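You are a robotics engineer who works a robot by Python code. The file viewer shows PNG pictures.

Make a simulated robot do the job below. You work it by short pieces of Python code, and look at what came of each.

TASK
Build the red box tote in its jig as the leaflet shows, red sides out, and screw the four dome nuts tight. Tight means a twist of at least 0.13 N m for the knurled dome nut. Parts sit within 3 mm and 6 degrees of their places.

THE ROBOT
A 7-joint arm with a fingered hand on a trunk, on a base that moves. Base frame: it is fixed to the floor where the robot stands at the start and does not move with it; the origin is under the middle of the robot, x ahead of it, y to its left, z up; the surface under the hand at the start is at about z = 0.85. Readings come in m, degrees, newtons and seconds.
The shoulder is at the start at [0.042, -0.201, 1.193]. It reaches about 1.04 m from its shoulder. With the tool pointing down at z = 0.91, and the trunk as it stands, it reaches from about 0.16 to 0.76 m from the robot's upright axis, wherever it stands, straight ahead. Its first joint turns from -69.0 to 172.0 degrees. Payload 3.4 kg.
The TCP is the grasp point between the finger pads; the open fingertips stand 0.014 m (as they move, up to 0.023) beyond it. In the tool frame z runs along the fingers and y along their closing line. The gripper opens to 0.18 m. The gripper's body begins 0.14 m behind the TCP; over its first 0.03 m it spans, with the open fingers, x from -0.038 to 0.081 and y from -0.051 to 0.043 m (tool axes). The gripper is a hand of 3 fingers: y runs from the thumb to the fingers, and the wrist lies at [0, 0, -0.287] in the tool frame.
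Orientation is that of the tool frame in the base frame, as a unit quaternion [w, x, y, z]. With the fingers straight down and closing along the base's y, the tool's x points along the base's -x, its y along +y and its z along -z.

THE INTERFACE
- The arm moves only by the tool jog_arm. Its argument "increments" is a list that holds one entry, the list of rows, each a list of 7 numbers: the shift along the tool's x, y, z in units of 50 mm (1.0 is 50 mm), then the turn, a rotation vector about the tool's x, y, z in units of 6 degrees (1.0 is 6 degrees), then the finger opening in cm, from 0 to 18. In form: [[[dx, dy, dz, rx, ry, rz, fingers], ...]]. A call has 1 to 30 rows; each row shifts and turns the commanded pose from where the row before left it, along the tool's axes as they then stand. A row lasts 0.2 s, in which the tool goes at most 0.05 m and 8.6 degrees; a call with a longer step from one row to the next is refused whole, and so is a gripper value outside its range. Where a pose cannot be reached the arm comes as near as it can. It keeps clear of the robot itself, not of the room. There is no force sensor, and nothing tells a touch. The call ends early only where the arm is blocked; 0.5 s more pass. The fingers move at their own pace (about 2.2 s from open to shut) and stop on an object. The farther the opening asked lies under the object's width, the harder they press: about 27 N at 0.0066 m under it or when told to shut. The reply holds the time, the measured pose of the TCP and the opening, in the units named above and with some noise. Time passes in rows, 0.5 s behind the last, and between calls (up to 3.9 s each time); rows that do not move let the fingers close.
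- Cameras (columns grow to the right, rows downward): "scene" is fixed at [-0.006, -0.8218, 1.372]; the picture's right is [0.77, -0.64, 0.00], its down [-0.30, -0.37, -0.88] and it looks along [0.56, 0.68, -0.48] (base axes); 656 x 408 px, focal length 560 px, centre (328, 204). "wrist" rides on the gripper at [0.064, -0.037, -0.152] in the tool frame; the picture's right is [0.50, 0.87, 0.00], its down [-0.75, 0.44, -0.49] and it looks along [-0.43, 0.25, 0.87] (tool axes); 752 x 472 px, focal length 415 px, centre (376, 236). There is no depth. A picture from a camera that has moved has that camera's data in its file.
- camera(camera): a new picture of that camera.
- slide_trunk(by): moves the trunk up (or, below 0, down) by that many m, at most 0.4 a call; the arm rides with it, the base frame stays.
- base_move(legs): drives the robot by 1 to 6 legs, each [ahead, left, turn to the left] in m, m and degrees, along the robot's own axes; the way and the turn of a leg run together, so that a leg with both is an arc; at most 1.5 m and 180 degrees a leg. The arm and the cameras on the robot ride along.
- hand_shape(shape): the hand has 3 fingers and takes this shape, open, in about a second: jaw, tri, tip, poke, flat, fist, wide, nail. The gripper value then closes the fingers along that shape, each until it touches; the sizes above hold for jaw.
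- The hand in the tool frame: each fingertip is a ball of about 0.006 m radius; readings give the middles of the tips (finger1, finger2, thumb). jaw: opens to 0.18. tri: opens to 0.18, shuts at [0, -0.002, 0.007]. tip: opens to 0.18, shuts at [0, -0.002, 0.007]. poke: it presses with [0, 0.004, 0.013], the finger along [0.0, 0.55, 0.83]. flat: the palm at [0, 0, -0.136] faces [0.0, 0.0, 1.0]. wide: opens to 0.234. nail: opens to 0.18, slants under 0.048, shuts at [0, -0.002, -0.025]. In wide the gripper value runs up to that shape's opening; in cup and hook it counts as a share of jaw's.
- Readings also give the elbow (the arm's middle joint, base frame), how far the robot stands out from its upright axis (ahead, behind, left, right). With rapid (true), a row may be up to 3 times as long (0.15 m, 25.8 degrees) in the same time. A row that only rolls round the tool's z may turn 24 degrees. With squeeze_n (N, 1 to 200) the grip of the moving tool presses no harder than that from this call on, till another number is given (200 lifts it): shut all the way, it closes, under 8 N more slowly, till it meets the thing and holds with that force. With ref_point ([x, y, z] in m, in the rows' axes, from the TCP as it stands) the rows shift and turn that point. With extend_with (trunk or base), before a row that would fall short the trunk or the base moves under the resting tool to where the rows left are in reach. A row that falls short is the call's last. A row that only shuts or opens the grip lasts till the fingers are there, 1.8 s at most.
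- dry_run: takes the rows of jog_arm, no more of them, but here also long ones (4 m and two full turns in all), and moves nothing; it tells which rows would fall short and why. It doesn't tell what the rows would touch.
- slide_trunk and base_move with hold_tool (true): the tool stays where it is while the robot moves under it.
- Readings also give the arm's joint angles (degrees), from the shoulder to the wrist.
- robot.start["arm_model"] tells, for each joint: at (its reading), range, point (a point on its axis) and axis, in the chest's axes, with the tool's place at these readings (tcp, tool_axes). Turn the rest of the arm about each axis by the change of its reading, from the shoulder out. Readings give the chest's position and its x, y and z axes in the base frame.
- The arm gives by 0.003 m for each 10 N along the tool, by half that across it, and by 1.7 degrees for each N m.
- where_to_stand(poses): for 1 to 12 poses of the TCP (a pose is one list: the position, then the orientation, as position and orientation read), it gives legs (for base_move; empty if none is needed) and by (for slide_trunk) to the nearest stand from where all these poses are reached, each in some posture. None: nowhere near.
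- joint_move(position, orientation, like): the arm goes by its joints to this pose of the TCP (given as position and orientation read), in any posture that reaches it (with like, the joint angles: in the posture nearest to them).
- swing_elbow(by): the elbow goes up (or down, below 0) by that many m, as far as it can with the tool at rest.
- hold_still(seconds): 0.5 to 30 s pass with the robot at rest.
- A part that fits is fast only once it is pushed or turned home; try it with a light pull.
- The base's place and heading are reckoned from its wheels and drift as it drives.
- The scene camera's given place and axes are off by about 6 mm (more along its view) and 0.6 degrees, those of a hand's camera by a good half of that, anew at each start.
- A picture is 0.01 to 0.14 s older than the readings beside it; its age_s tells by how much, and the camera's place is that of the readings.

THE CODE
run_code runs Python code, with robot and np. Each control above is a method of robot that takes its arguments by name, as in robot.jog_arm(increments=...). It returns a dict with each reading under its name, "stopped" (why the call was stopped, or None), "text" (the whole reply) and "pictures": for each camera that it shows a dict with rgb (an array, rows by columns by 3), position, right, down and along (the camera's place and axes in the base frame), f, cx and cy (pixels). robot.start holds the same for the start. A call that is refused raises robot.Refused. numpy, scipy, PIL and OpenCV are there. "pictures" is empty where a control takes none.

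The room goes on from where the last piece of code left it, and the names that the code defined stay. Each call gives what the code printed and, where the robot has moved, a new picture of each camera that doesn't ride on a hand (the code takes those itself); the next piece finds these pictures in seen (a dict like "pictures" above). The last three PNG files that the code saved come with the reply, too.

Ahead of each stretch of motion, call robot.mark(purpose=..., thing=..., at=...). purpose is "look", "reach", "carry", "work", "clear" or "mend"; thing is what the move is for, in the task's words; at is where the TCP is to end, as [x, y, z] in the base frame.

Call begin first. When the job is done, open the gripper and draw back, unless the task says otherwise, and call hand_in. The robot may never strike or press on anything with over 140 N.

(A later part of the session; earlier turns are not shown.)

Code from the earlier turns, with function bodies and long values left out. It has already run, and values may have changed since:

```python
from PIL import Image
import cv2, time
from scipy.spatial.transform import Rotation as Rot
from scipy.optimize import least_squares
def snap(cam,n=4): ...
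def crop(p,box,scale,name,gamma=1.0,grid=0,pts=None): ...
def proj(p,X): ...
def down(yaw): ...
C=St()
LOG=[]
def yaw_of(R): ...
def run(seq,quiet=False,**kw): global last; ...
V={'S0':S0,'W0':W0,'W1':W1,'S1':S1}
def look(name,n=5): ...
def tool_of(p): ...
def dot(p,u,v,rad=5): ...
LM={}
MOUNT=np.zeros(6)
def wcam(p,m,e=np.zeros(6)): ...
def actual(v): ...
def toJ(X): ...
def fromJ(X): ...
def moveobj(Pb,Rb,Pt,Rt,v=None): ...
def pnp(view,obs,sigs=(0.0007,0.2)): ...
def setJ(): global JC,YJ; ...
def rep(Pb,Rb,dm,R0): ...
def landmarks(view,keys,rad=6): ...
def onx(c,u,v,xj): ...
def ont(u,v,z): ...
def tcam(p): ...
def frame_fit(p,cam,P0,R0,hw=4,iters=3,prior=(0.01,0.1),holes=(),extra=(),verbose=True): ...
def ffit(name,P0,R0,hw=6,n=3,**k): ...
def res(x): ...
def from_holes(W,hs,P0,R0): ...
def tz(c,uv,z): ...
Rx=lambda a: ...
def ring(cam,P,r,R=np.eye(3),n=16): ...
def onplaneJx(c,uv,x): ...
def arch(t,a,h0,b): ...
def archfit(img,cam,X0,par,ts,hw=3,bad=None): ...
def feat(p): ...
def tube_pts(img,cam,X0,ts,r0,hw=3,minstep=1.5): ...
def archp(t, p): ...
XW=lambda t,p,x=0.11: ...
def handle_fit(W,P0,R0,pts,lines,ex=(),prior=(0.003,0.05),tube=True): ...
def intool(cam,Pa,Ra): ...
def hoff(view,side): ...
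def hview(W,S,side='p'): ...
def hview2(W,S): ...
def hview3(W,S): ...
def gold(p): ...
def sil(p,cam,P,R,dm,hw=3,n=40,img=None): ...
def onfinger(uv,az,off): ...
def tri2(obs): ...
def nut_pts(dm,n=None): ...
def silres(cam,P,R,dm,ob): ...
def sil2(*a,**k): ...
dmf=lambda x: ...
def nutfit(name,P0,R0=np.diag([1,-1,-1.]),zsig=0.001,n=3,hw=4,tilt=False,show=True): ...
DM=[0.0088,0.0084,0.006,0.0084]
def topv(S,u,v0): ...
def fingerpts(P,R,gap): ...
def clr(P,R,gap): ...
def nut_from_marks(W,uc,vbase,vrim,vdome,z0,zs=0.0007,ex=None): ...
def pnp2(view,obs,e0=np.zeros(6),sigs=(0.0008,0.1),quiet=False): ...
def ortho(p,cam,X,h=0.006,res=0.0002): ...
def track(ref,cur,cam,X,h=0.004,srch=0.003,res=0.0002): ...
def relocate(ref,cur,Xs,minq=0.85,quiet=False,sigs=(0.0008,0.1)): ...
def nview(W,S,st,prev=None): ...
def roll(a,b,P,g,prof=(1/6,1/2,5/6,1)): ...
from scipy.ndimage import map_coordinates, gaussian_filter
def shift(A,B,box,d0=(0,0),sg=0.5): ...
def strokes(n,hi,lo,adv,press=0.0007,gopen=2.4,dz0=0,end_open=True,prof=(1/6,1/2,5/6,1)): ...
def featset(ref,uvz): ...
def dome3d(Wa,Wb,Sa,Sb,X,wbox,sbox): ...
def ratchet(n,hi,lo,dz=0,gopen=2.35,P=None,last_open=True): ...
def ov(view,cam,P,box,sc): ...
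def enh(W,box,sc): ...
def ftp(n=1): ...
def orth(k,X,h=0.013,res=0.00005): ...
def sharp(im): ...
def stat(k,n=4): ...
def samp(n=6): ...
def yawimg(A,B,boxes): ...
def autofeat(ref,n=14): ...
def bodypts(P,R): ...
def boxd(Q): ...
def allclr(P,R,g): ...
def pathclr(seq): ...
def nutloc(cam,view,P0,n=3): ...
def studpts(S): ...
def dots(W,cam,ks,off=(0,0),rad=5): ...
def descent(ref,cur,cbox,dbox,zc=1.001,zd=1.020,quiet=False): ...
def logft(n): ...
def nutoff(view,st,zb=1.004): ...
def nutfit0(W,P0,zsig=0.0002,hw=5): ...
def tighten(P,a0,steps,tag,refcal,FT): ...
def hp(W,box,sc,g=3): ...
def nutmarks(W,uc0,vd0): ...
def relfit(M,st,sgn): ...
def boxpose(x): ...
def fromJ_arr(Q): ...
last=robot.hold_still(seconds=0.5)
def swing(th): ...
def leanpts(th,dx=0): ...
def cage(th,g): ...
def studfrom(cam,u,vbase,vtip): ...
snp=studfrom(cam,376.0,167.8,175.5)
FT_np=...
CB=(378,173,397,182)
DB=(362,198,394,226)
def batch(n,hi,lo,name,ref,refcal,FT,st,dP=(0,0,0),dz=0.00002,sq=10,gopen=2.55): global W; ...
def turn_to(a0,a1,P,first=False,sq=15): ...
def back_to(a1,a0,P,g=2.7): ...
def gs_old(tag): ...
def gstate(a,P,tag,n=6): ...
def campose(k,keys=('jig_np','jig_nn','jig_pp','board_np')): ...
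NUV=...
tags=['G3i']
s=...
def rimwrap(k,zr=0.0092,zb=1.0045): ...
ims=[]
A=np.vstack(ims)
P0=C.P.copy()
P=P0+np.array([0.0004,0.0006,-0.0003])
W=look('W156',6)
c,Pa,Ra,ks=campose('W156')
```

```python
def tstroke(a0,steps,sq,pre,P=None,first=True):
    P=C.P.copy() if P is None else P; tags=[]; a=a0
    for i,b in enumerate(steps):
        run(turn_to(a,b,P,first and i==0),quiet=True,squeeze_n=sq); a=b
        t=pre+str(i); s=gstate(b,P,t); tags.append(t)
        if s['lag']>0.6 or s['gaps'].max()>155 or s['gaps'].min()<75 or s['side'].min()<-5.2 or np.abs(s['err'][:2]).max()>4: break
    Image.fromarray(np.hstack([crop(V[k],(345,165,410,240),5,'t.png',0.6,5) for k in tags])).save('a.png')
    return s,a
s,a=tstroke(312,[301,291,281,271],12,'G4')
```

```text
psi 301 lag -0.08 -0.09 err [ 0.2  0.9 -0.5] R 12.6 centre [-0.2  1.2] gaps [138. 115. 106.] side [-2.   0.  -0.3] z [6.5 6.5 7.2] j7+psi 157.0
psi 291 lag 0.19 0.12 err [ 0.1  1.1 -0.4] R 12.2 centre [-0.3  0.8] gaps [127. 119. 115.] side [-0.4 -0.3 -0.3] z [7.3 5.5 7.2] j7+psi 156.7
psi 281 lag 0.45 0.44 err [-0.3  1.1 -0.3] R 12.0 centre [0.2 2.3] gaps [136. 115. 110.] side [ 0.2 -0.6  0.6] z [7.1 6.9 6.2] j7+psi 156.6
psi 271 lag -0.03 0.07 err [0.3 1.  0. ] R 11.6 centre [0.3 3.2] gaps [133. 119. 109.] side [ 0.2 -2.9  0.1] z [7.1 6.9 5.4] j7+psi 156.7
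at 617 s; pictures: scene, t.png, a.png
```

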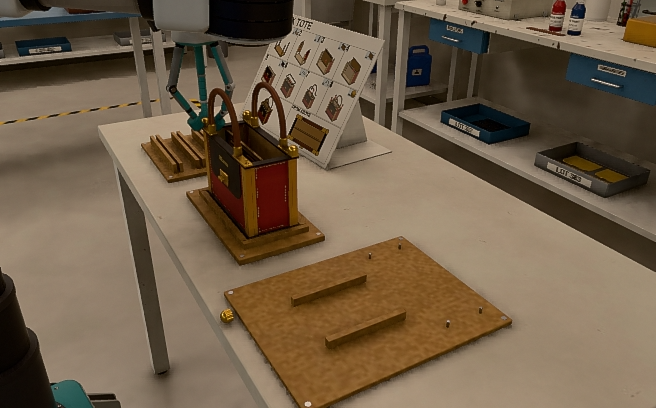

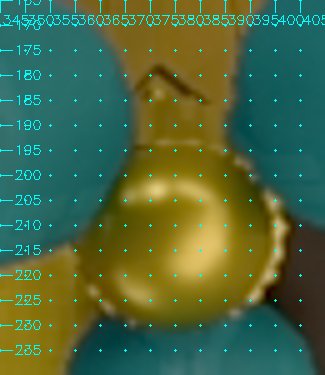

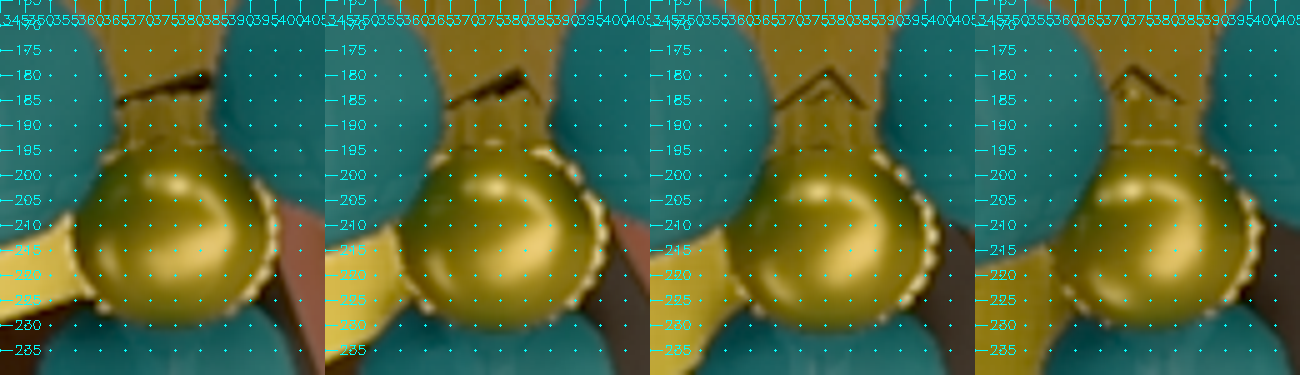

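```python
def cstroke(a_now,hi,mids,sq,pre,dP=(0,0,0),g=2.6):
    P0=C.P.copy(); P=P0+np.array(dP)
    seq=[]
    if C.g==0:
        seq=back_to(a_now,hi,P,g); seq[0]=(P0,seq[0][1],g)
    a=hi; out=[]
    for i,b in enumerate(mids):
        run(seq+turn_to(a,b,P,i==0),quiet=True,squeeze_n=sq); seq=[]; a=b
        s=gstate(b,P,pre+str(i),n=4); out.append(pre+str(i))
        bad=s['gaps'].max()>155 or s['gaps'].min()<75 or s['side'][:2].sum()<-6 or s['side'].min()<-5 or np.abs(s['err'][:2]).max()>4
        if bad: break
    return a,bad,out
a=271; T=[]
for j in range(3):
    a,bad,o=cstroke(a,320,[293,266],12,'G5%d'%j,dP=(0.0003,0,0) if j==0 else (0,0,0)); T+=o
    if bad: break
Image.fromarray(np.hstack([crop(V[k],(350,170,405,240),4.5,'t.png',0.6,10) for k in T])).save('a.png')
```

```text
psi 293 lag 0.26 0.26 err [ 2.5 -1.3 -0.4] R 13.6 centre [3.4 2.4] gaps [147.  80. 133.] side [-0.2  1.9 -0.3] z [7.4 6.7 7. ] j7+psi 156.7
psi 266 lag 0.76 0.75 err [ 2.7 -1.4  0.5] R 12.7 centre [2.4 0.3] gaps [110. 115. 135.] side [ 0.5 -2.4  0.4] z [6.8 7.4 7.2] j7+psi 156.3
psi 293 lag 0.41 0.4 err [ 2.7 -1.2  0.3] R 13.5 centre [2.9 1.1] gaps [143.  87. 129.] side [-0.8  2.7  0.4] z [7.1 6.4 7.2] j7+psi 156.5
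psi 266 lag 0.6 0.56 err [ 2.2 -1.4 -1. ] R 11.0 centre [ 3.3 -0.1] gaps [ 98. 113. 149.] side [ 0.5 -3.5 -0. ] z [5.  6.1 5.7] j7+psi 156.7
psi 293 lag 0.0 0.05 err [ 2.   0.4 -1.1] R 13.9 centre [2.5 0.2] gaps [134.  91. 135.] side [-0.3  2.7 -0.4] z [7.6 8.5 6.8] j7+psi 156.9
psi 266 lag 0.19 0.1 err [ 2.1 -0.5 -1.2] R 11.1 centre [ 2.8 -0.9] gaps [ 88. 132. 140.] side [-0.3 -4.8  0.9] z [4.3 6.2 6.3] j7+psi 156.7
at 632 s; pictures: scene, t.png, a.png
```

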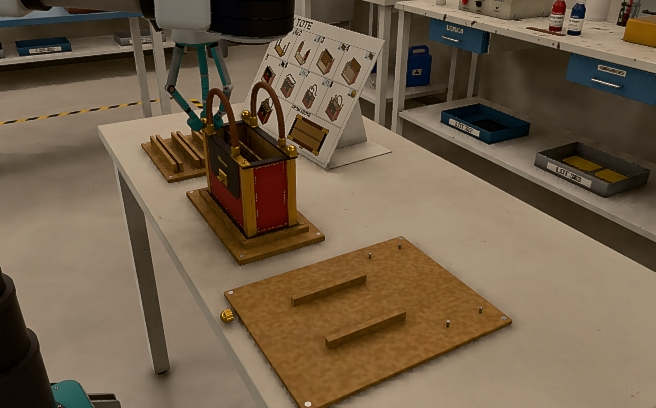

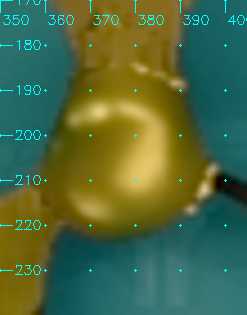

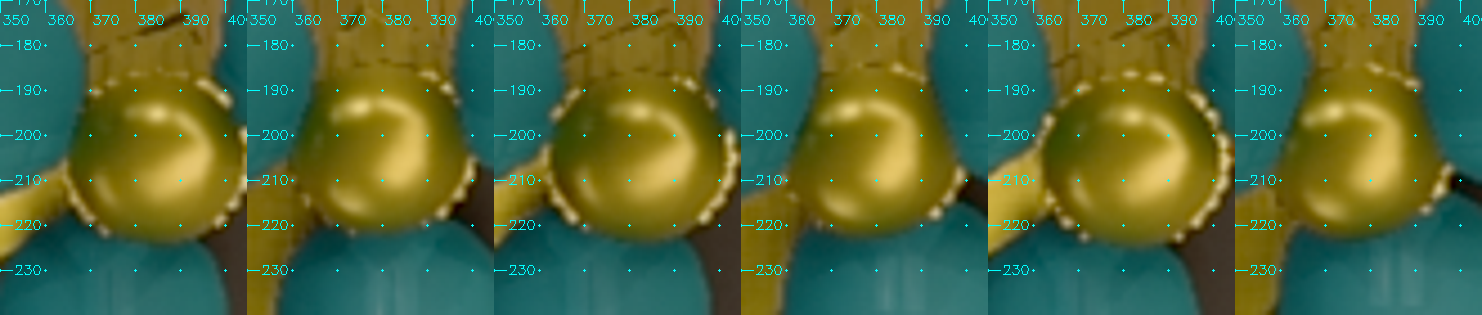

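```python
def release_test(pre,g=2.6,n=8):
    A=look(pre+'a',n); qa=last['joint angles']
    run([(C.P.copy(),C.R,g)],quiet=True)
    B=look(pre+'b',n); qb=last['joint angles']
    Pa,Ra=tool_of(A); Pb,Rb=tool_of(B)
    print('release: dP',((Pb-Pa)*1000).round(2),'drot',np.degrees(Rot.from_matrix(Rb@Ra.T).as_rotvec()).round(3),'dq',np.round(np.array(qb)-qa,1))
    return A,B
def imgmotion(A,B):
    # camera motion from static background (table, jig, board) by feature tracking
    ga=np.clip(A['rgb'].mean(2)*1.3,0,255).astype(np.uint8); gb=np.clip(B['rgb'].mean(2)*1.3,0,255).astype(np.uint8)
    def teal(p): r=p['rgb']; return (r[...,1]>1.25*r[...,0])&(r[...,2]>1.25*r[...,0])
    m=~(cv2.dilate((teal(A)|teal(B)).astype(np.uint8),np.ones((45,45),np.uint8))>0)
    p=cv2.goodFeaturesToTrack(ga,300,0.01,8,mask=m.astype(np.uint8))
    q,st,er=cv2.calcOpticalFlowPyrLK(ga,gb,p,None,winSize=(15,15),maxLevel=2,criteria=(3,50,0.001))
    return p[st[:,0]==1,0],q[st[:,0]==1,0]
A,B=release_test('R0')
p,q=imgmotion(A,B)
im=crop(A,(0,0,752,472),1.8,'a.png',0.7)
for a_,b_ in zip(p,q): cv2.arrowedLine(im,tuple((a_*1.8).astype(int)),tuple((a_*1.8+(b_-a_)*20).astype(int)),(0,255,255),1)
Image.fromarray(im).save('a.png')
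```

```text
release: dP [-0.63  0.36 -0.12] drot [0.06  0.087 0.004] dq [-0.1  0.1  0.1  0.1  0.1  0.   0. ]
at 633 s; pictures: scene, a.png
```

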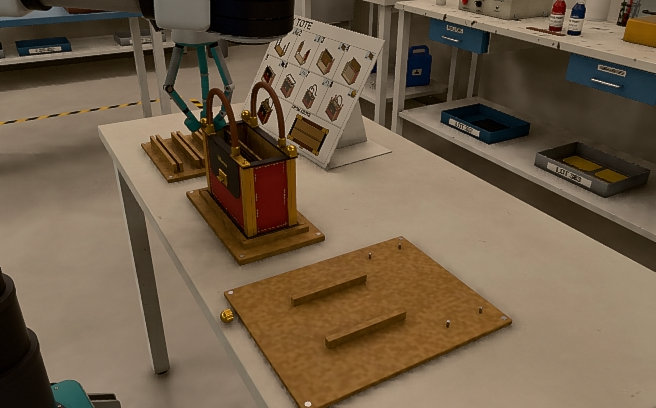

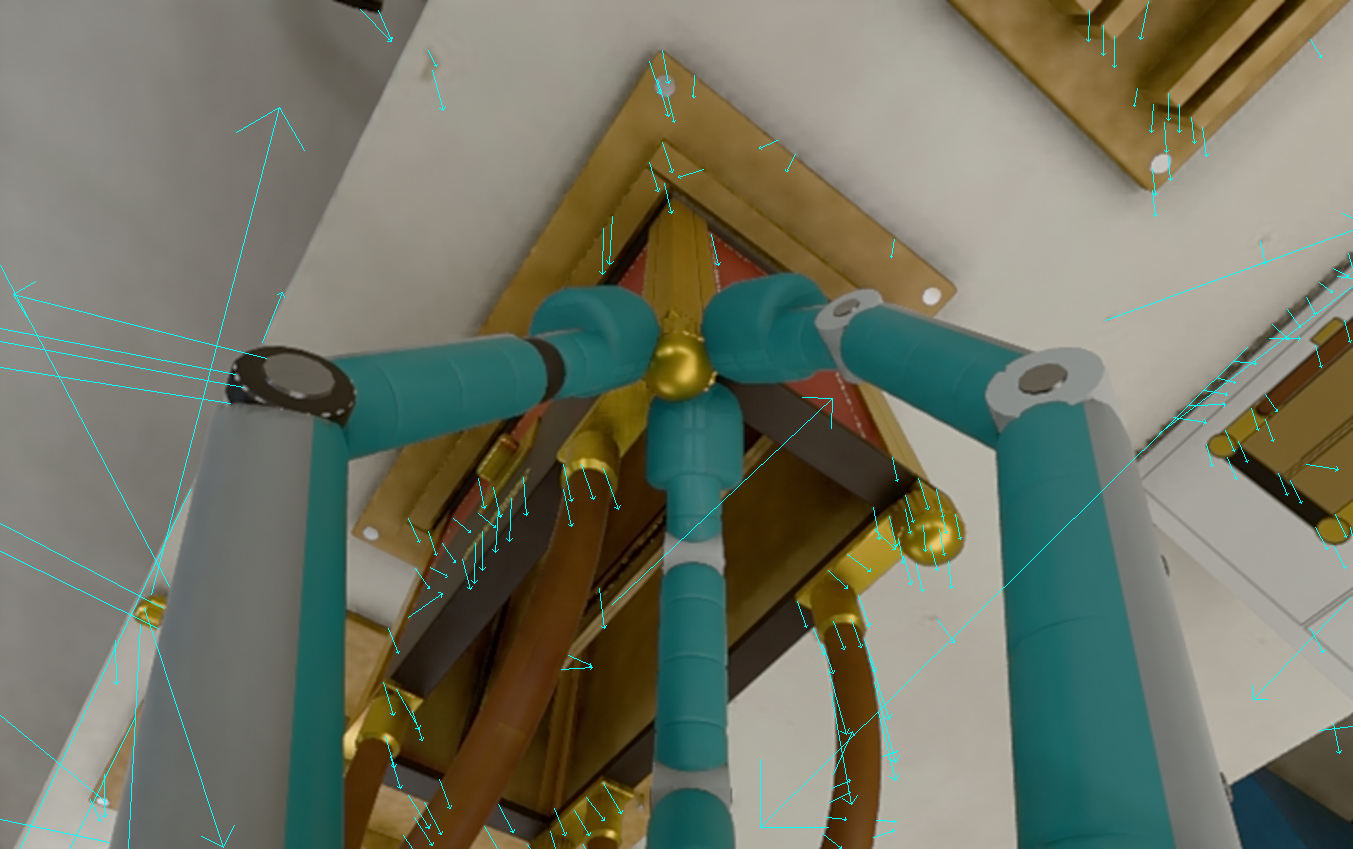

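```python
P=C.P+np.array([-0.0011,0.0007,0])
run([(P,down(266+(320.7-266)*f),2.6) for f in (0.2,0.55,0.86,1.0)])
W=look('W157',6); relocate('W146','W157',FT_np,sigs=(0.0015,0.25),quiet=True); Pa,Ra=actual('W157'); print('tcp-stud',(Pa-snp)*1000,'actual-cmd',(Pa-C.P)*1000)
descent('W149','W157',CB,DB); print(ftp())
Image.fromarray(np.hstack([crop(V[k],(340,160,415,240),6,'t.png',0.6,5) for k in ('W153','W154','W157')])).save('a.png')
crop(W,(0,0,752,472),1.8,'b.png',0.7);
```

```text
t 634.6 P [0.4478 0.0674 1.0171] err mm [-0.2  1.4 -1.7] rot err [0.   0.   0.29] yaw -39.0 gap 0.0227 q [84.7, 43.8, -84.0, 111.4, -93.3, 93.6, -163.8] stopped None
tcp-stud [-1.4123  0.9211  5.6528] actual-cmd [-0.7123  0.5211 -2.3172]
descent 2.98 mm side res [4.29 0.03] box shift [-0.4 -0.4  0. ] q 0.76 0.97
('rad', array([15.7, 15.4, 15.9]), 'az', array([ 27., 135., -90.]), 'z', array([5.9, 6.7, 6.7]))
at 635 s; pictures: scene, t.png, a.png, b.png
```

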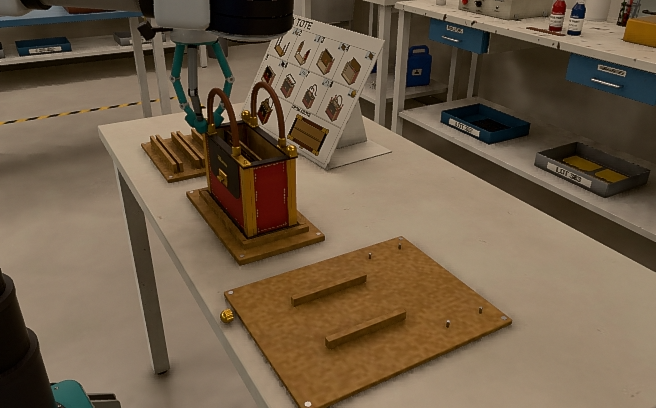

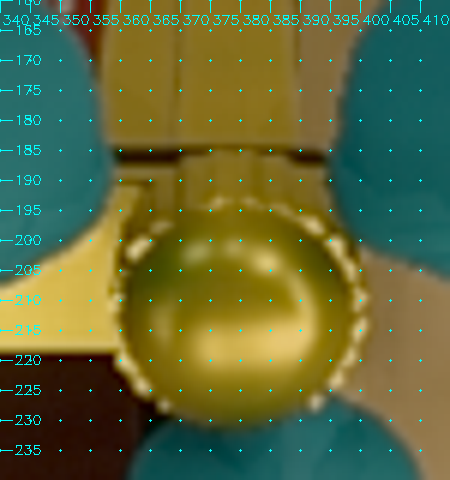

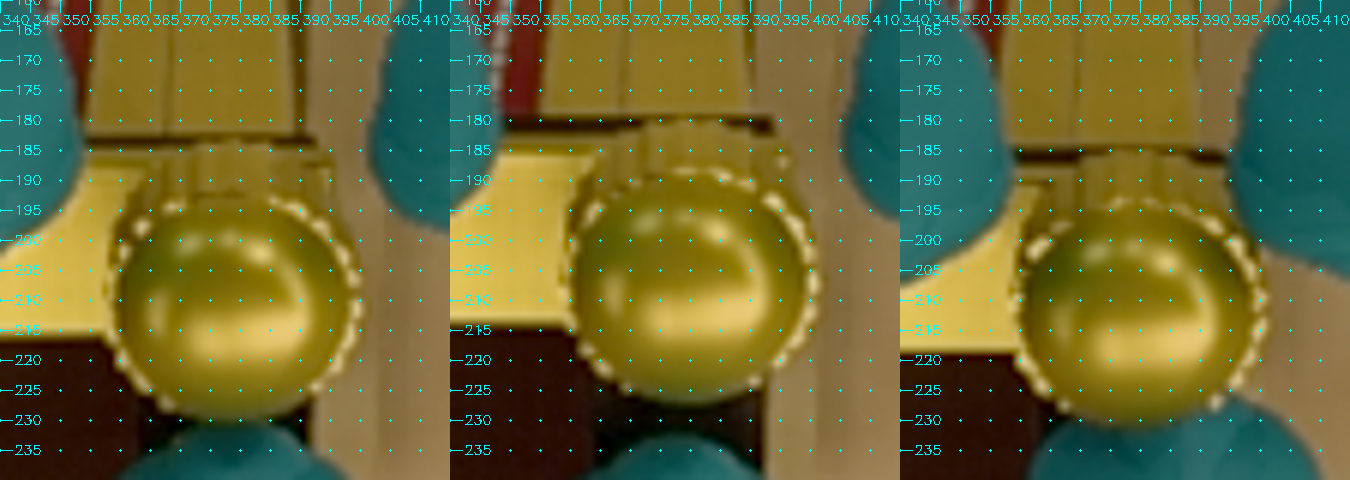

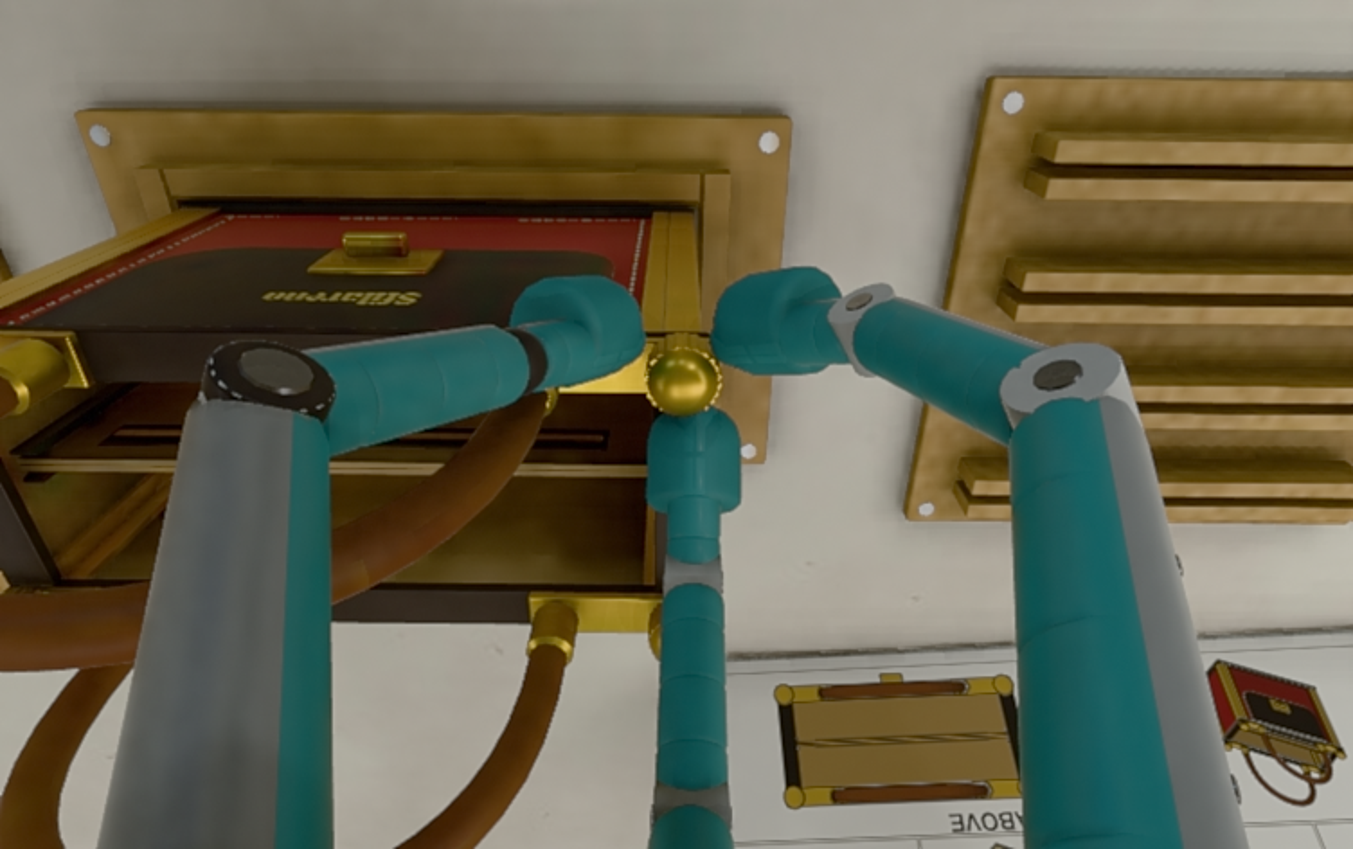

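```python
def nut_c(name,ref='W153',c0=(-0.9,1.2),box=(365,200,393,224)):
    best=None
    for du in (-6,-3,0,3,6):
        for dv in (-7,-1,5):
            a=V[ref]['rgb'].sum(2)[box[1]:box[3],box[0]:box[2]].astype(np.float32)
            break
    b=V[name]['rgb'].sum(2)[box[1]-14:box[3]+14,box[0]-14:box[2]+14].astype(np.float32)
    m=cv2.matchTemplate(b,a,cv2.TM_CCOEFF_NORMED); j,i=np.unravel_index(m.argmax(),m.shape)
    d,q=shift(V[ref],V[name],box,d0=(i-14,j-14))
    c=np.array(c0)+d[0]/2.45*np.array([0.5,0.866])-d[1]/2.2*np.array([0.866,-0.5])
    return c,q
def centre_to(c,target=(-0.3,0.3)):
    return C.R@np.r_[(np.array(c)-target)/1000,0]
for k in ('W154','W157'): print(k,nut_c(k))
c,q=nut_c('W157'); P=C.P+centre_to(c)*0.8; print(P)
run([(P,C.R,C.g)]+turn_to(320.7,294,P,True),quiet=True,squeeze_n=12); s=gstate(294,P,'G60',4)
if s['side'][:2].sum()>-6:
    run(turn_to(294,272,P),quiet=True); s=gstate(272,P,'G61',6)
    run(turn_to(272,267,P),quiet=True); s=gstate(267,P,'G62',6)
    Image.fromarray(np.hstack([crop(V[k],(350,180,405,240),12,'t.png',0.6,5) for k in ('G61','G62')])).save('a.png')
```

```text
W154 (array([0.7   , 0.8523]), np.float64(0.9973554449264118))
W157 (array([-1.3134,  1.8546]), np.float64(0.9937751320144135))
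[0.4494 0.0665 1.0188]
psi 294 lag 0.5 0.44 err [-0.4 -1.5 -1.5] R 12.3 centre [1.4 2. ] gaps [141. 106. 113.] side [-2.4 -1.2 -0.5] z [6.9 5.7 6.8] j7+psi 156.5
psi 272 lag 0.43 0.18 err [-0.3 -0.5 -1.3] R 12.1 centre [-0.4  1.8] gaps [133. 126. 100.] side [-2.4 -2.9 -0.5] z [6.7 6.  6.8] j7+psi 156.7
psi 267 lag 0.57 0.52 err [ 0.1  1.  -0.4] R 12.2 centre [-0.3  1.1] gaps [122. 135. 103.] side [-1.3 -2.9  0.9] z [6.3 6.8 6.3] j7+psi 156.5
at 639 s; pictures: scene, t.png, a.png
```

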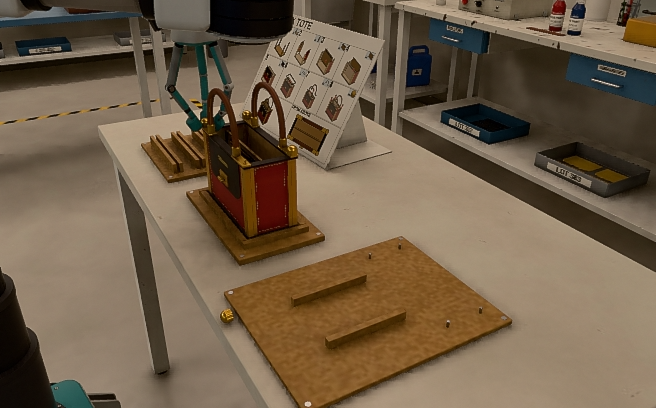

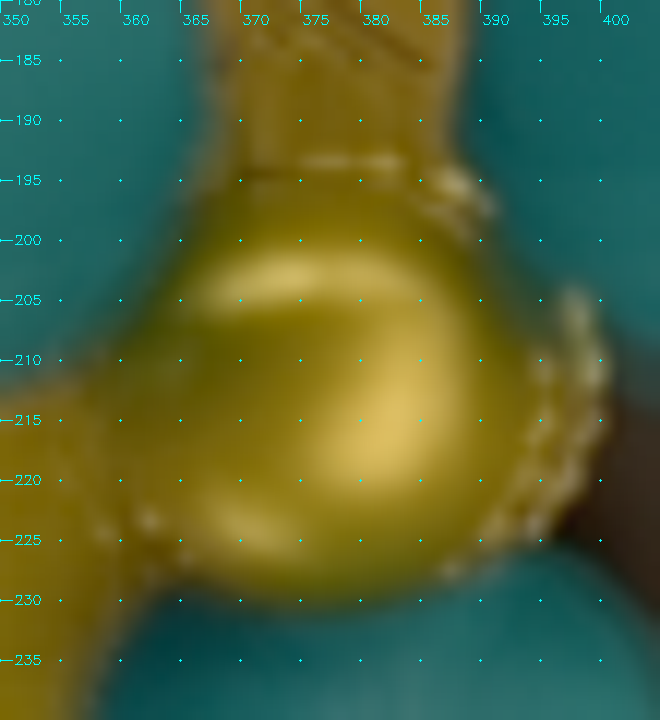

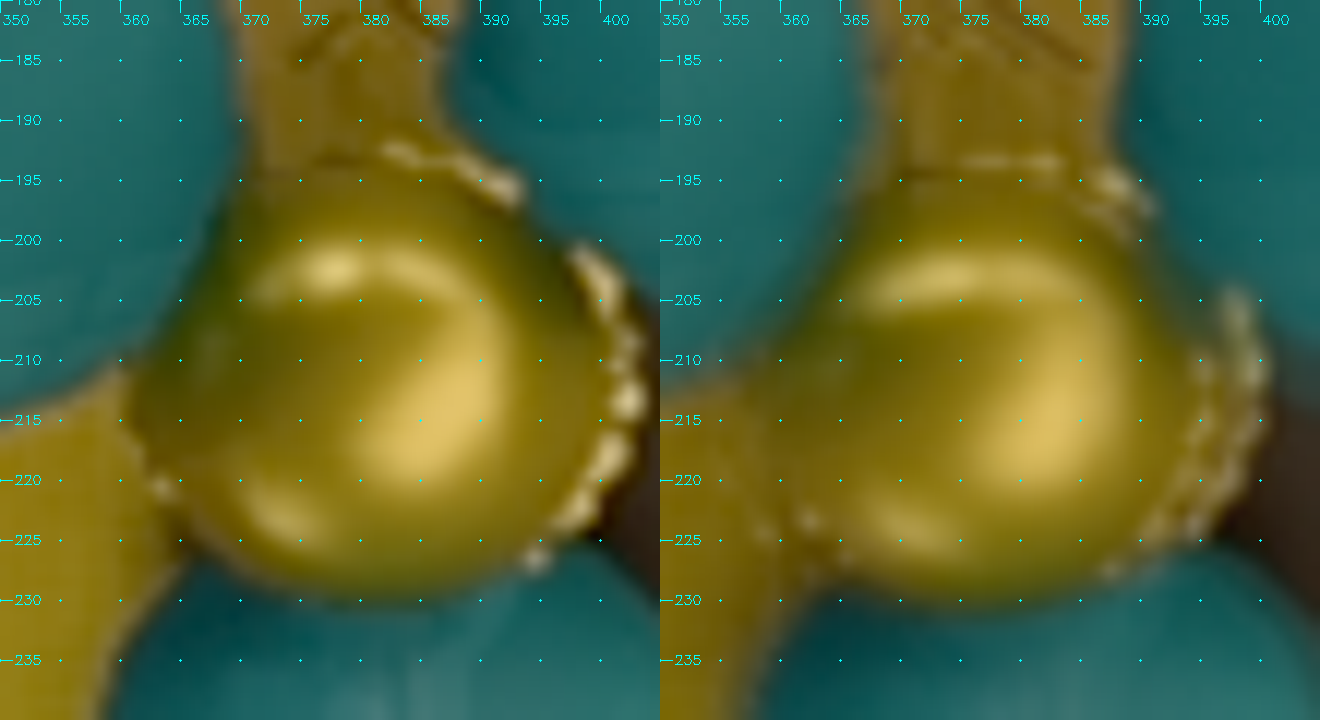

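```python
fr=[snap('wrist',1) for _ in range(6)]
for f in fr:
    P_,R_=tool_of(f); print(((P_-C.P)*1000).round(1), round((yaw_of(R_)-267+180)%360-180,2))
s=gstate(267,C.P,'G62',6)
Image.fromarray(np.hstack([crop(V[k],(350,180,405,240),12,'t.png',0.6,5) for k in ('G61','G62')])).save('a.png')
```

```text
[ 0.8  0.9 -2. ] 0.48
[ 0.8  0.9 -2. ] 0.48
[ 0.8  0.9 -2. ] 0.48
[ 0.8  0.9 -2. ] 0.48
[ 0.8  0.9 -2. ] 0.48
[ 0.8  0.9 -2. ] 0.48
psi 267 lag 0.57 0.48 err [ 0.1  1.  -0.4] R 12.2 centre [-0.3  1.1] gaps [122. 135. 103.] side [-1.3 -2.9  0.9] z [6.3 6.8 6.3] j7+psi 156.5
at 639 s; pictures: t.png, a.png
```

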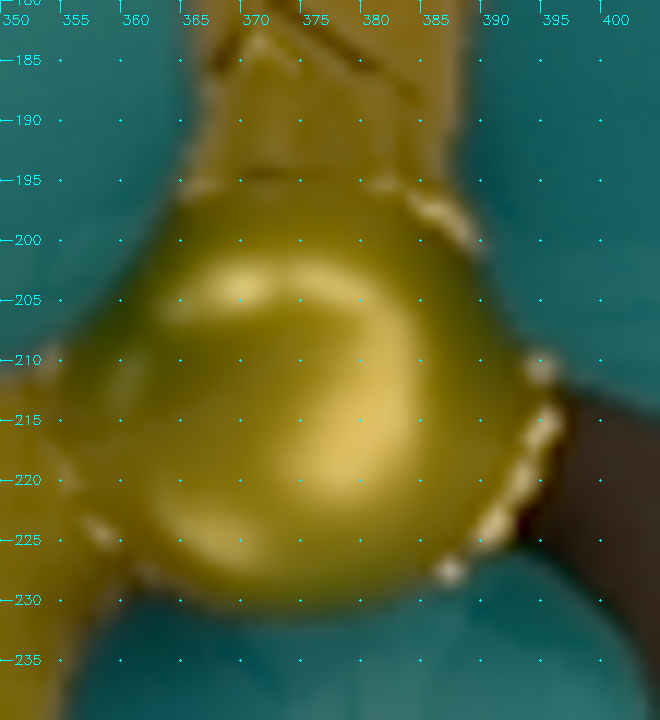

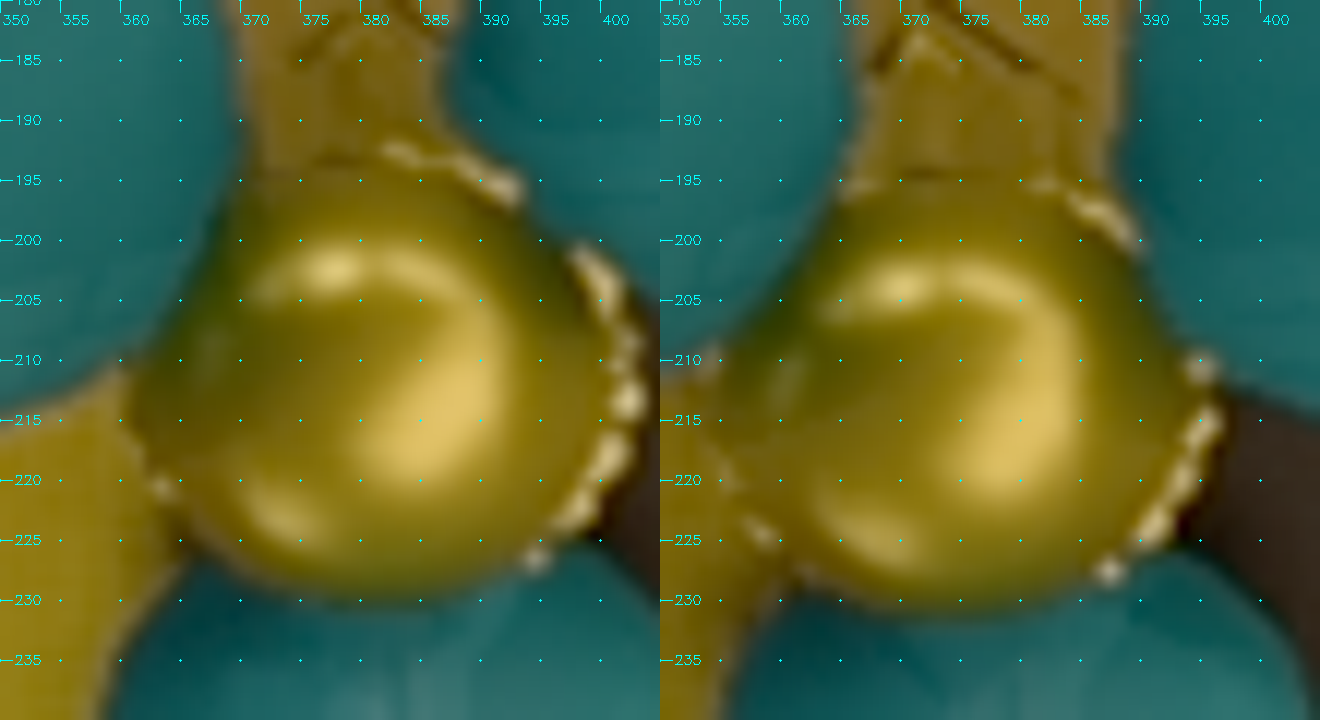

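```python
DOTK=['jig_np','jig_nn','jig_pp','jig_pn','rack_nn','rack_pn','rack_np','board_np','board_nn','board_pp','board_pn']
def alldots(W):
    cam=wcam(W,MOUNT); ob={}
    for kk in DOTK:
        if (LM[kk]-cam['position'])@cam['along']<0.05: continue
        u,v=proj(cam,LM[kk])
        if 10<u<742 and 10<v<462:
            try: uv=np.array(dot(W,u,v,7))
            except Exception: continue
            if not np.all(np.isfinite(uv)) or np.hypot(*(uv-[u,v]))>7: continue
            px=W['rgb'][int(uv[1]),int(uv[0])]; ring=np.array([W['rgb'][int(np.clip(uv[1]+dv,0,471)),int(np.clip(uv[0]+du,0,751))] for du,dv in((8,0),(-8,0),(0,8),(0,-8),(6,6),(-6,6),(6,-6),(-6,-6))])
            if px[2]>0.8*px[0] and px[0]>80 and np.mean(ring[:,2]<0.72*ring[:,0])>0.7: ob[kk]=uv
    return ob
def relyaw(A,B,verbose=True):
    a,b=alldots(A),alldots(B); ks=[k for k in a if k in b]; cam=wcam(A,MOUNT)
    X=np.array([tz(cam,a[k],LM[k][2]) for k in ks]); U=np.array([b[k] for k in ks])
    P0,R0=tool_of(A); P1,R1=tool_of(B); e1=np.r_[P1-P0,Rot.from_matrix(R1@R0.T).as_rotvec()]
    f=lambda e: np.r_[((proj(wcam(A,MOUNT,e),X)-U)/0.12).ravel(),(e[:3]-e1[:3])/0.0007,(e[3:5]-e1[3:5])/np.radians(0.15),(e[5]-e1[5])/np.radians(2)]
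    s=least_squares(f,e1,x_scale=0.001,max_nfev=20); cov=np.linalg.inv(s.jac.T@s.jac)
    if verbose: print(ks,'dP',(s.x[:3]*1000).round(2),'drot',np.degrees(s.x[3:]).round(3),'+-',np.degrees(np.sqrt(cov[5,5])).round(3),'res',np.abs(s.fun[:-6]).max().round(1))
    return np.degrees(s.x[5])
relyaw(V['R0a'],V['R0b'])
def release_test(pre,g=3.2):
    look(pre+'a',3); A=look(pre+'a',5); qa=last['joint angles']
    run([(C.P.copy(),C.R,g)],quiet=True)
    look(pre+'b',3); B=look(pre+'b',5); qb=last['joint angles']
    print('dq',np.round(np.array(qb)-qa,1),ftp())
    return relyaw(A,B)
release_test('R1')
```

```text
['jig_np', 'jig_nn', 'rack_pn'] dP [-0.48  0.49 -0.18] drot [ 0.094  0.068 -0.04 ] +- 0.02 res 0.1
dq [ 0.   0.   0.  -0.1  0.1  0.1  0.3] ('rad', array([22.2, 21.9, 23.2]), 'az', array([ 31., 151., -91.]), 'z', array([7.2, 7.3, 7.9]))
['jig_np', 'rack_pn'] dP [ 0.06 -0.8   0.19] drot [-0.09   0.124 -0.286] +- 0.033 res 0.0
at 641 s; pictures: scene
```

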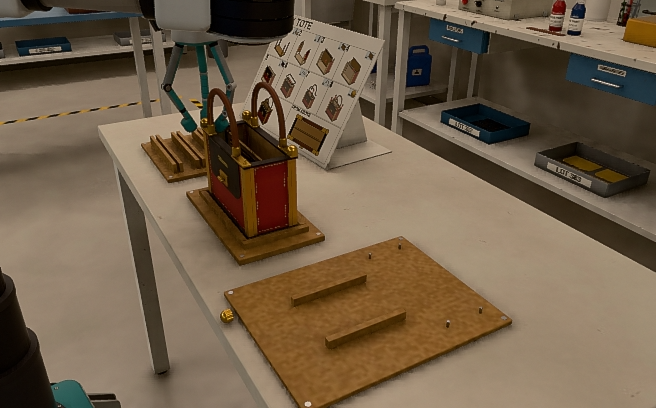

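```python
def ret_look(a_now,hi,name,g=3.0):
    P=C.P.copy(); run([(P,down(a_now+(hi-a_now)*f),g) for f in (0.2,0.55,0.86,1.0)],quiet=True)
    look(name,2); look(name,5); c,q=nut_c(name); print(name,'c',c.round(1),round(q,3),'err',((np.array(last['position'])-P)*1000).round(1),ftp()[1]); return c
def still(a,P,tag): look(tag,3); return gstate(a,P,tag,5)
c=ret_look(267,320.7,'W158')
relocate('W146','W158',FT_np,sigs=(0.0015,0.25),quiet=True); descent('W149','W158',CB,DB)
P=C.P+centre_to(c)*0.8
run([(P,C.R,2.6)]+turn_to(320.7,296,P,True),quiet=True,squeeze_n=14); s=still(296,P,'G70'); T=['G70']
if s['side'][:2].sum()>-7:
    run(turn_to(296,291,P),quiet=True); s=still(291,P,'G71'); T+=['G71']
Image.fromarray(np.hstack([crop(V[k],(350,180,405,240),12,'t.png',0.6,5) for k in T])).save('a.png')
crop(V['W158'],(340,160,415,240),6,'b.png',0.6,5);
```

```text
W158 c [-0.6  3.8] 0.996 err [ 0.4 -3.6 -2.3] [21.8 23.7 20.7]
descent 3.73 mm side res [-1.3   0.05] box shift [1.4 1.6 0. ] q 0.92 0.98
psi 296 lag 0.5 0.26 err [ 0.6 -0.5 -2.5] R 10.2 centre [-1.9 -2.4] gaps [122. 141.  97.] side [-3.4  1.2 -0.1] z [4.  5.3 5.9] j7+psi 156.3
psi 291 lag -0.06 0.02 err [ 0.8 -1.1 -1.7] R 9.3 centre [-0.8 -3.3] gaps [ 66. 153. 141.] side [ 2.  -0.8  0.5] z [4.  4.7 6.8] j7+psi 156.7
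at 646 s; pictures: scene, t.png, a.png, b.png
```

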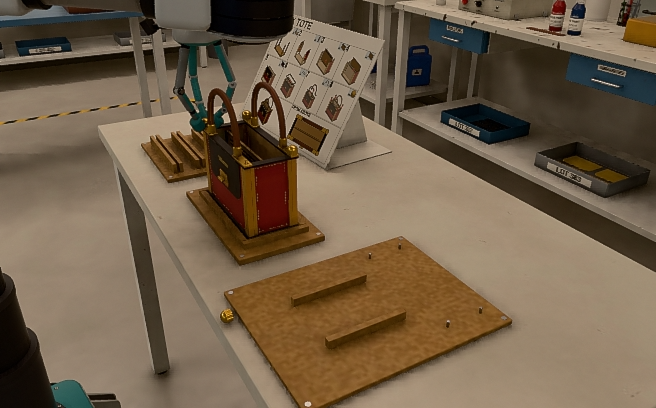

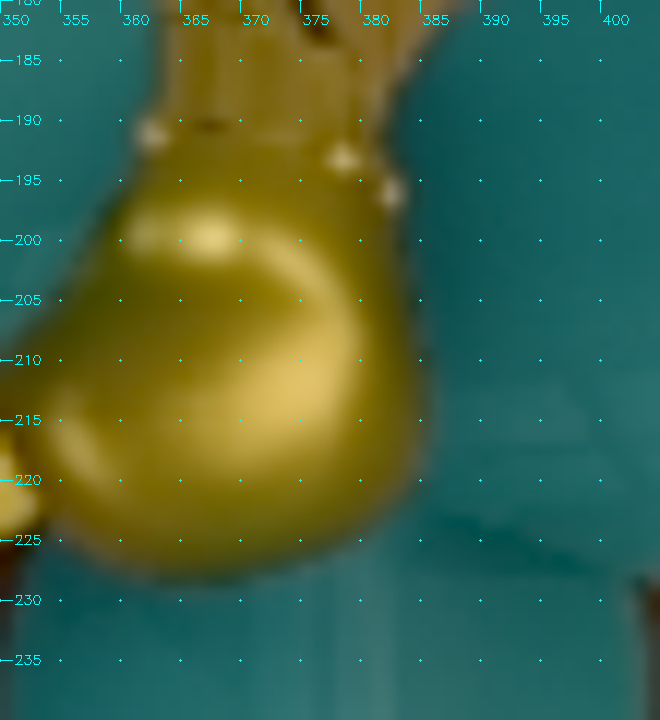

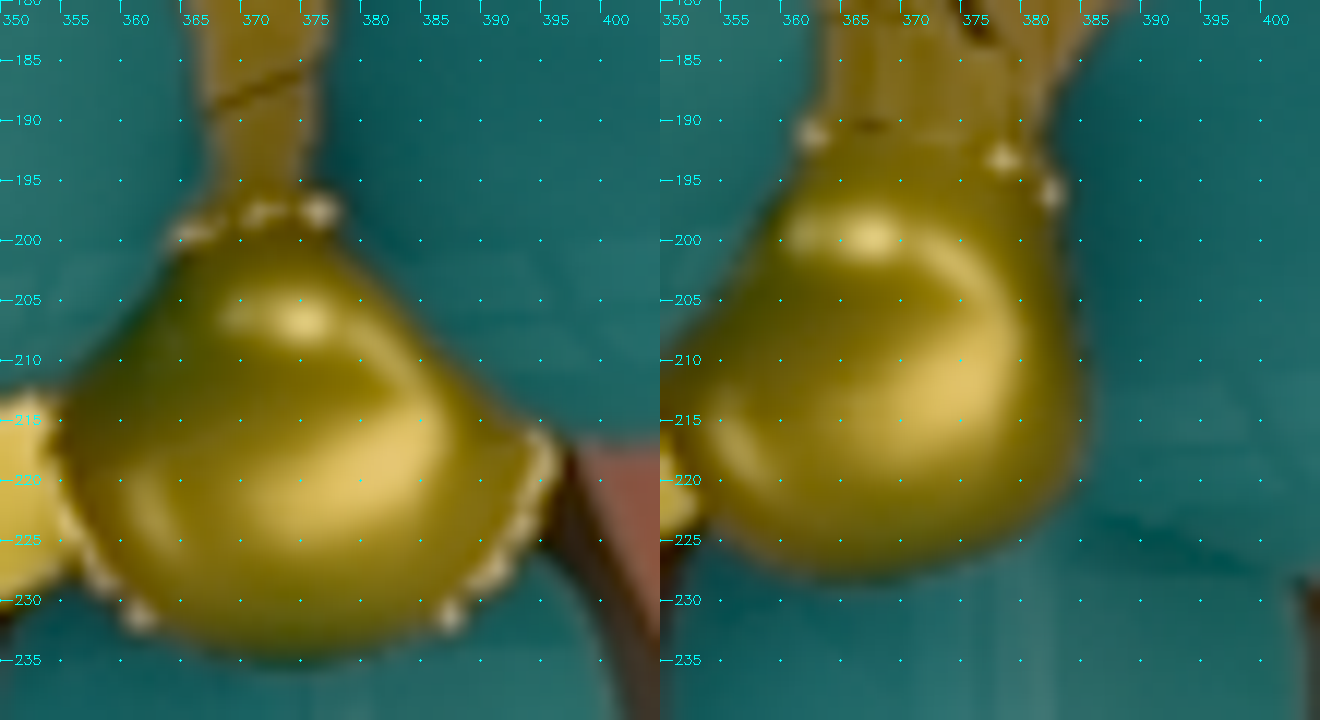

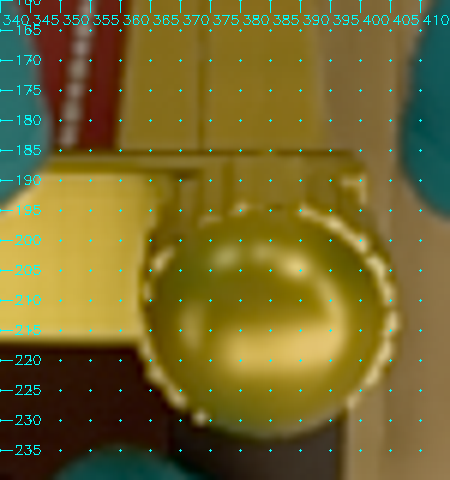

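```python
P0=C.P.copy(); print(P0)
P=np.array([0.4490,0.0660,P0[2]])
run([(P0,down(291),3.2)]+[(P0+(P-P0)*f,down(291+(308-291)*f),3.1) for f in (0.25,0.6,0.9,1.0)])
look('W159',3); W=look('W159',6); print(alldots(W))
c,Pa,Ra,ks=campose('W159'); print(ks,'tcp-snp',(Pa-snp)*1000,'tcp-cmd',(Pa-C.P)*1000)
crop(W,(340,160,415,240),9,'a.png',0.6,5); crop(W,(0,0,752,472),1.8,'b.png',0.7);
```

```text
[0.4514 0.0685 1.0188]
t 648.1 P [0.451  0.0661 1.0185] err mm [ 2.   0.1 -0.3] rot err [ 0.06 -0.41 -0.1 ] yaw -52.1 gap 0.0316 q [84.3, 43.9, -83.7, 111.5, -94.0, 93.4, -150.9] stopped None
{'jig_np': array([415.33,  63.43]), 'jig_nn': array([ 74.06, 142.64]), 'jig_pp': array([442.83, 236.82]), 'rack_pn': array([553.05, 249.73])}
['jig_np', 'jig_nn', 'jig_pp'] tcp-snp [0.8084 0.5801 5.8942] tcp-cmd [ 0.5218  0.1899 -2.0758]
at 648 s; pictures: scene, a.png, b.png
```

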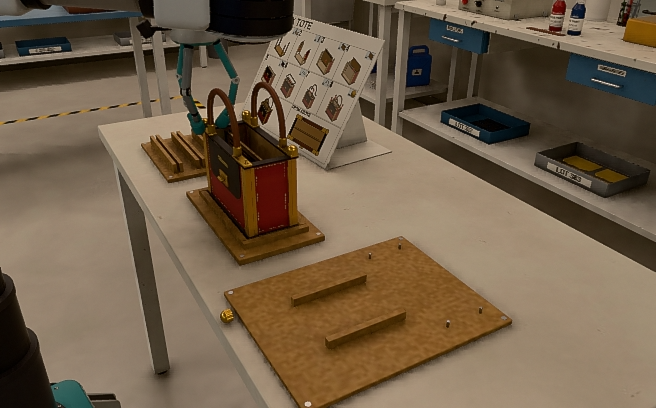

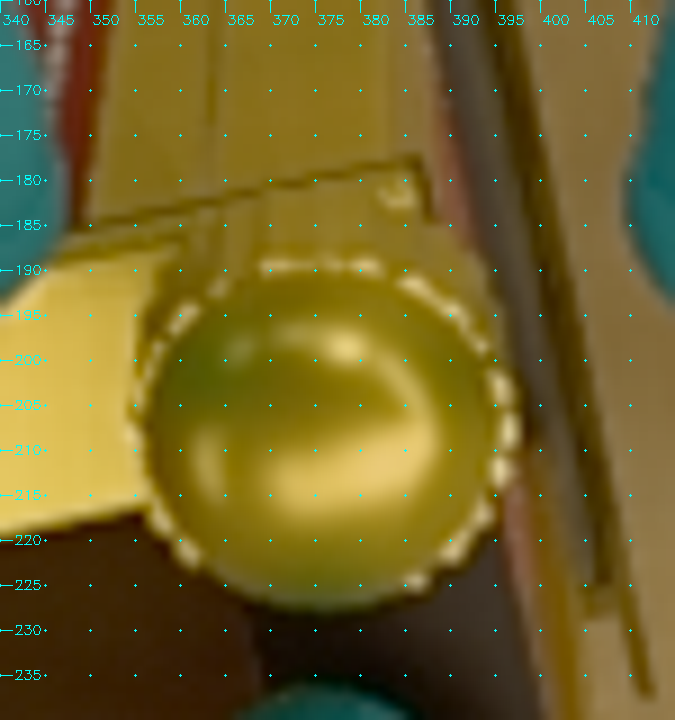

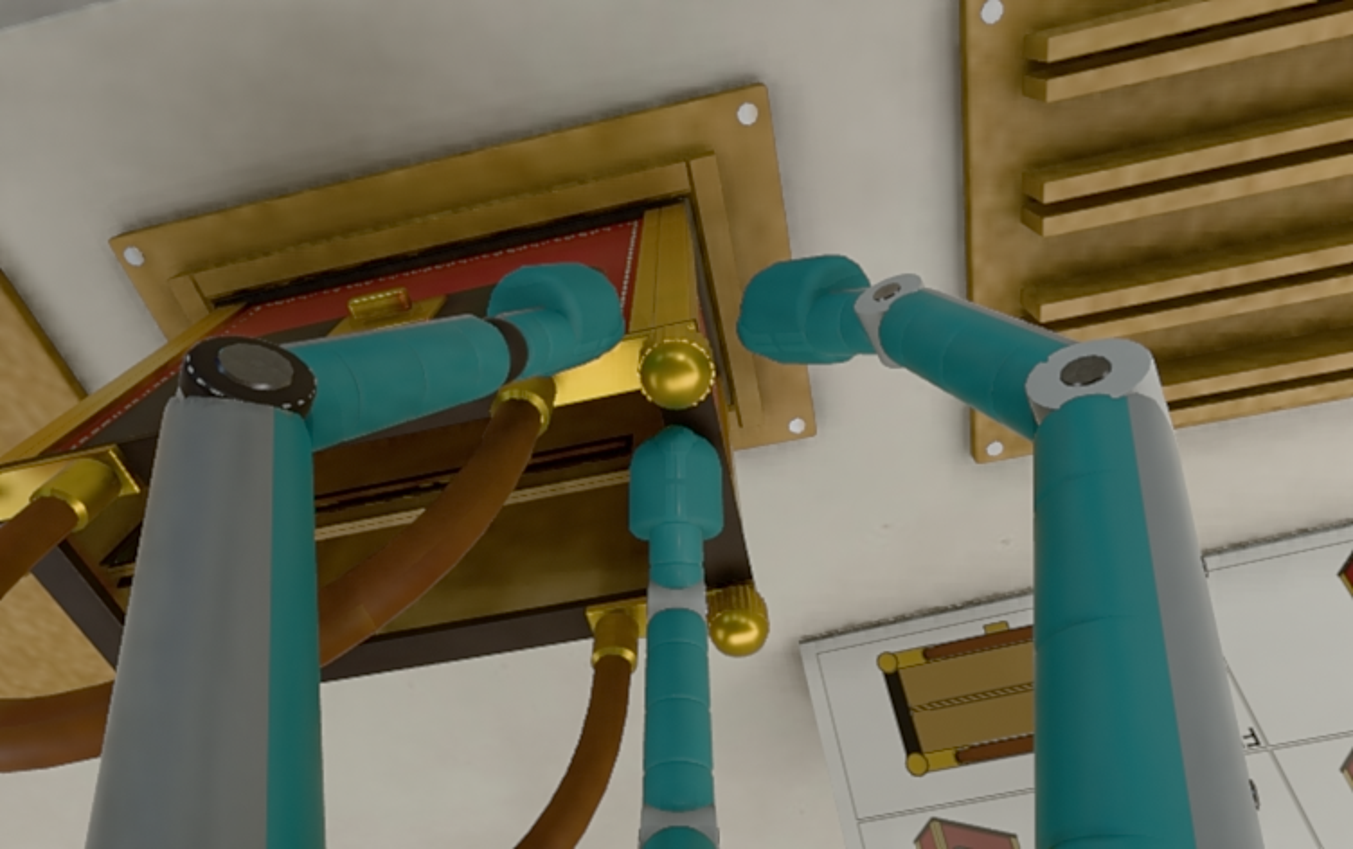

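```python
Image.fromarray(np.hstack([crop(V[k],(385,315,445,380),7,'t.png',0.6,5) for k in ('W155','W156','W159')])).save('a.png')
```

```text
at 648 s; pictures: t.png, a.png
```

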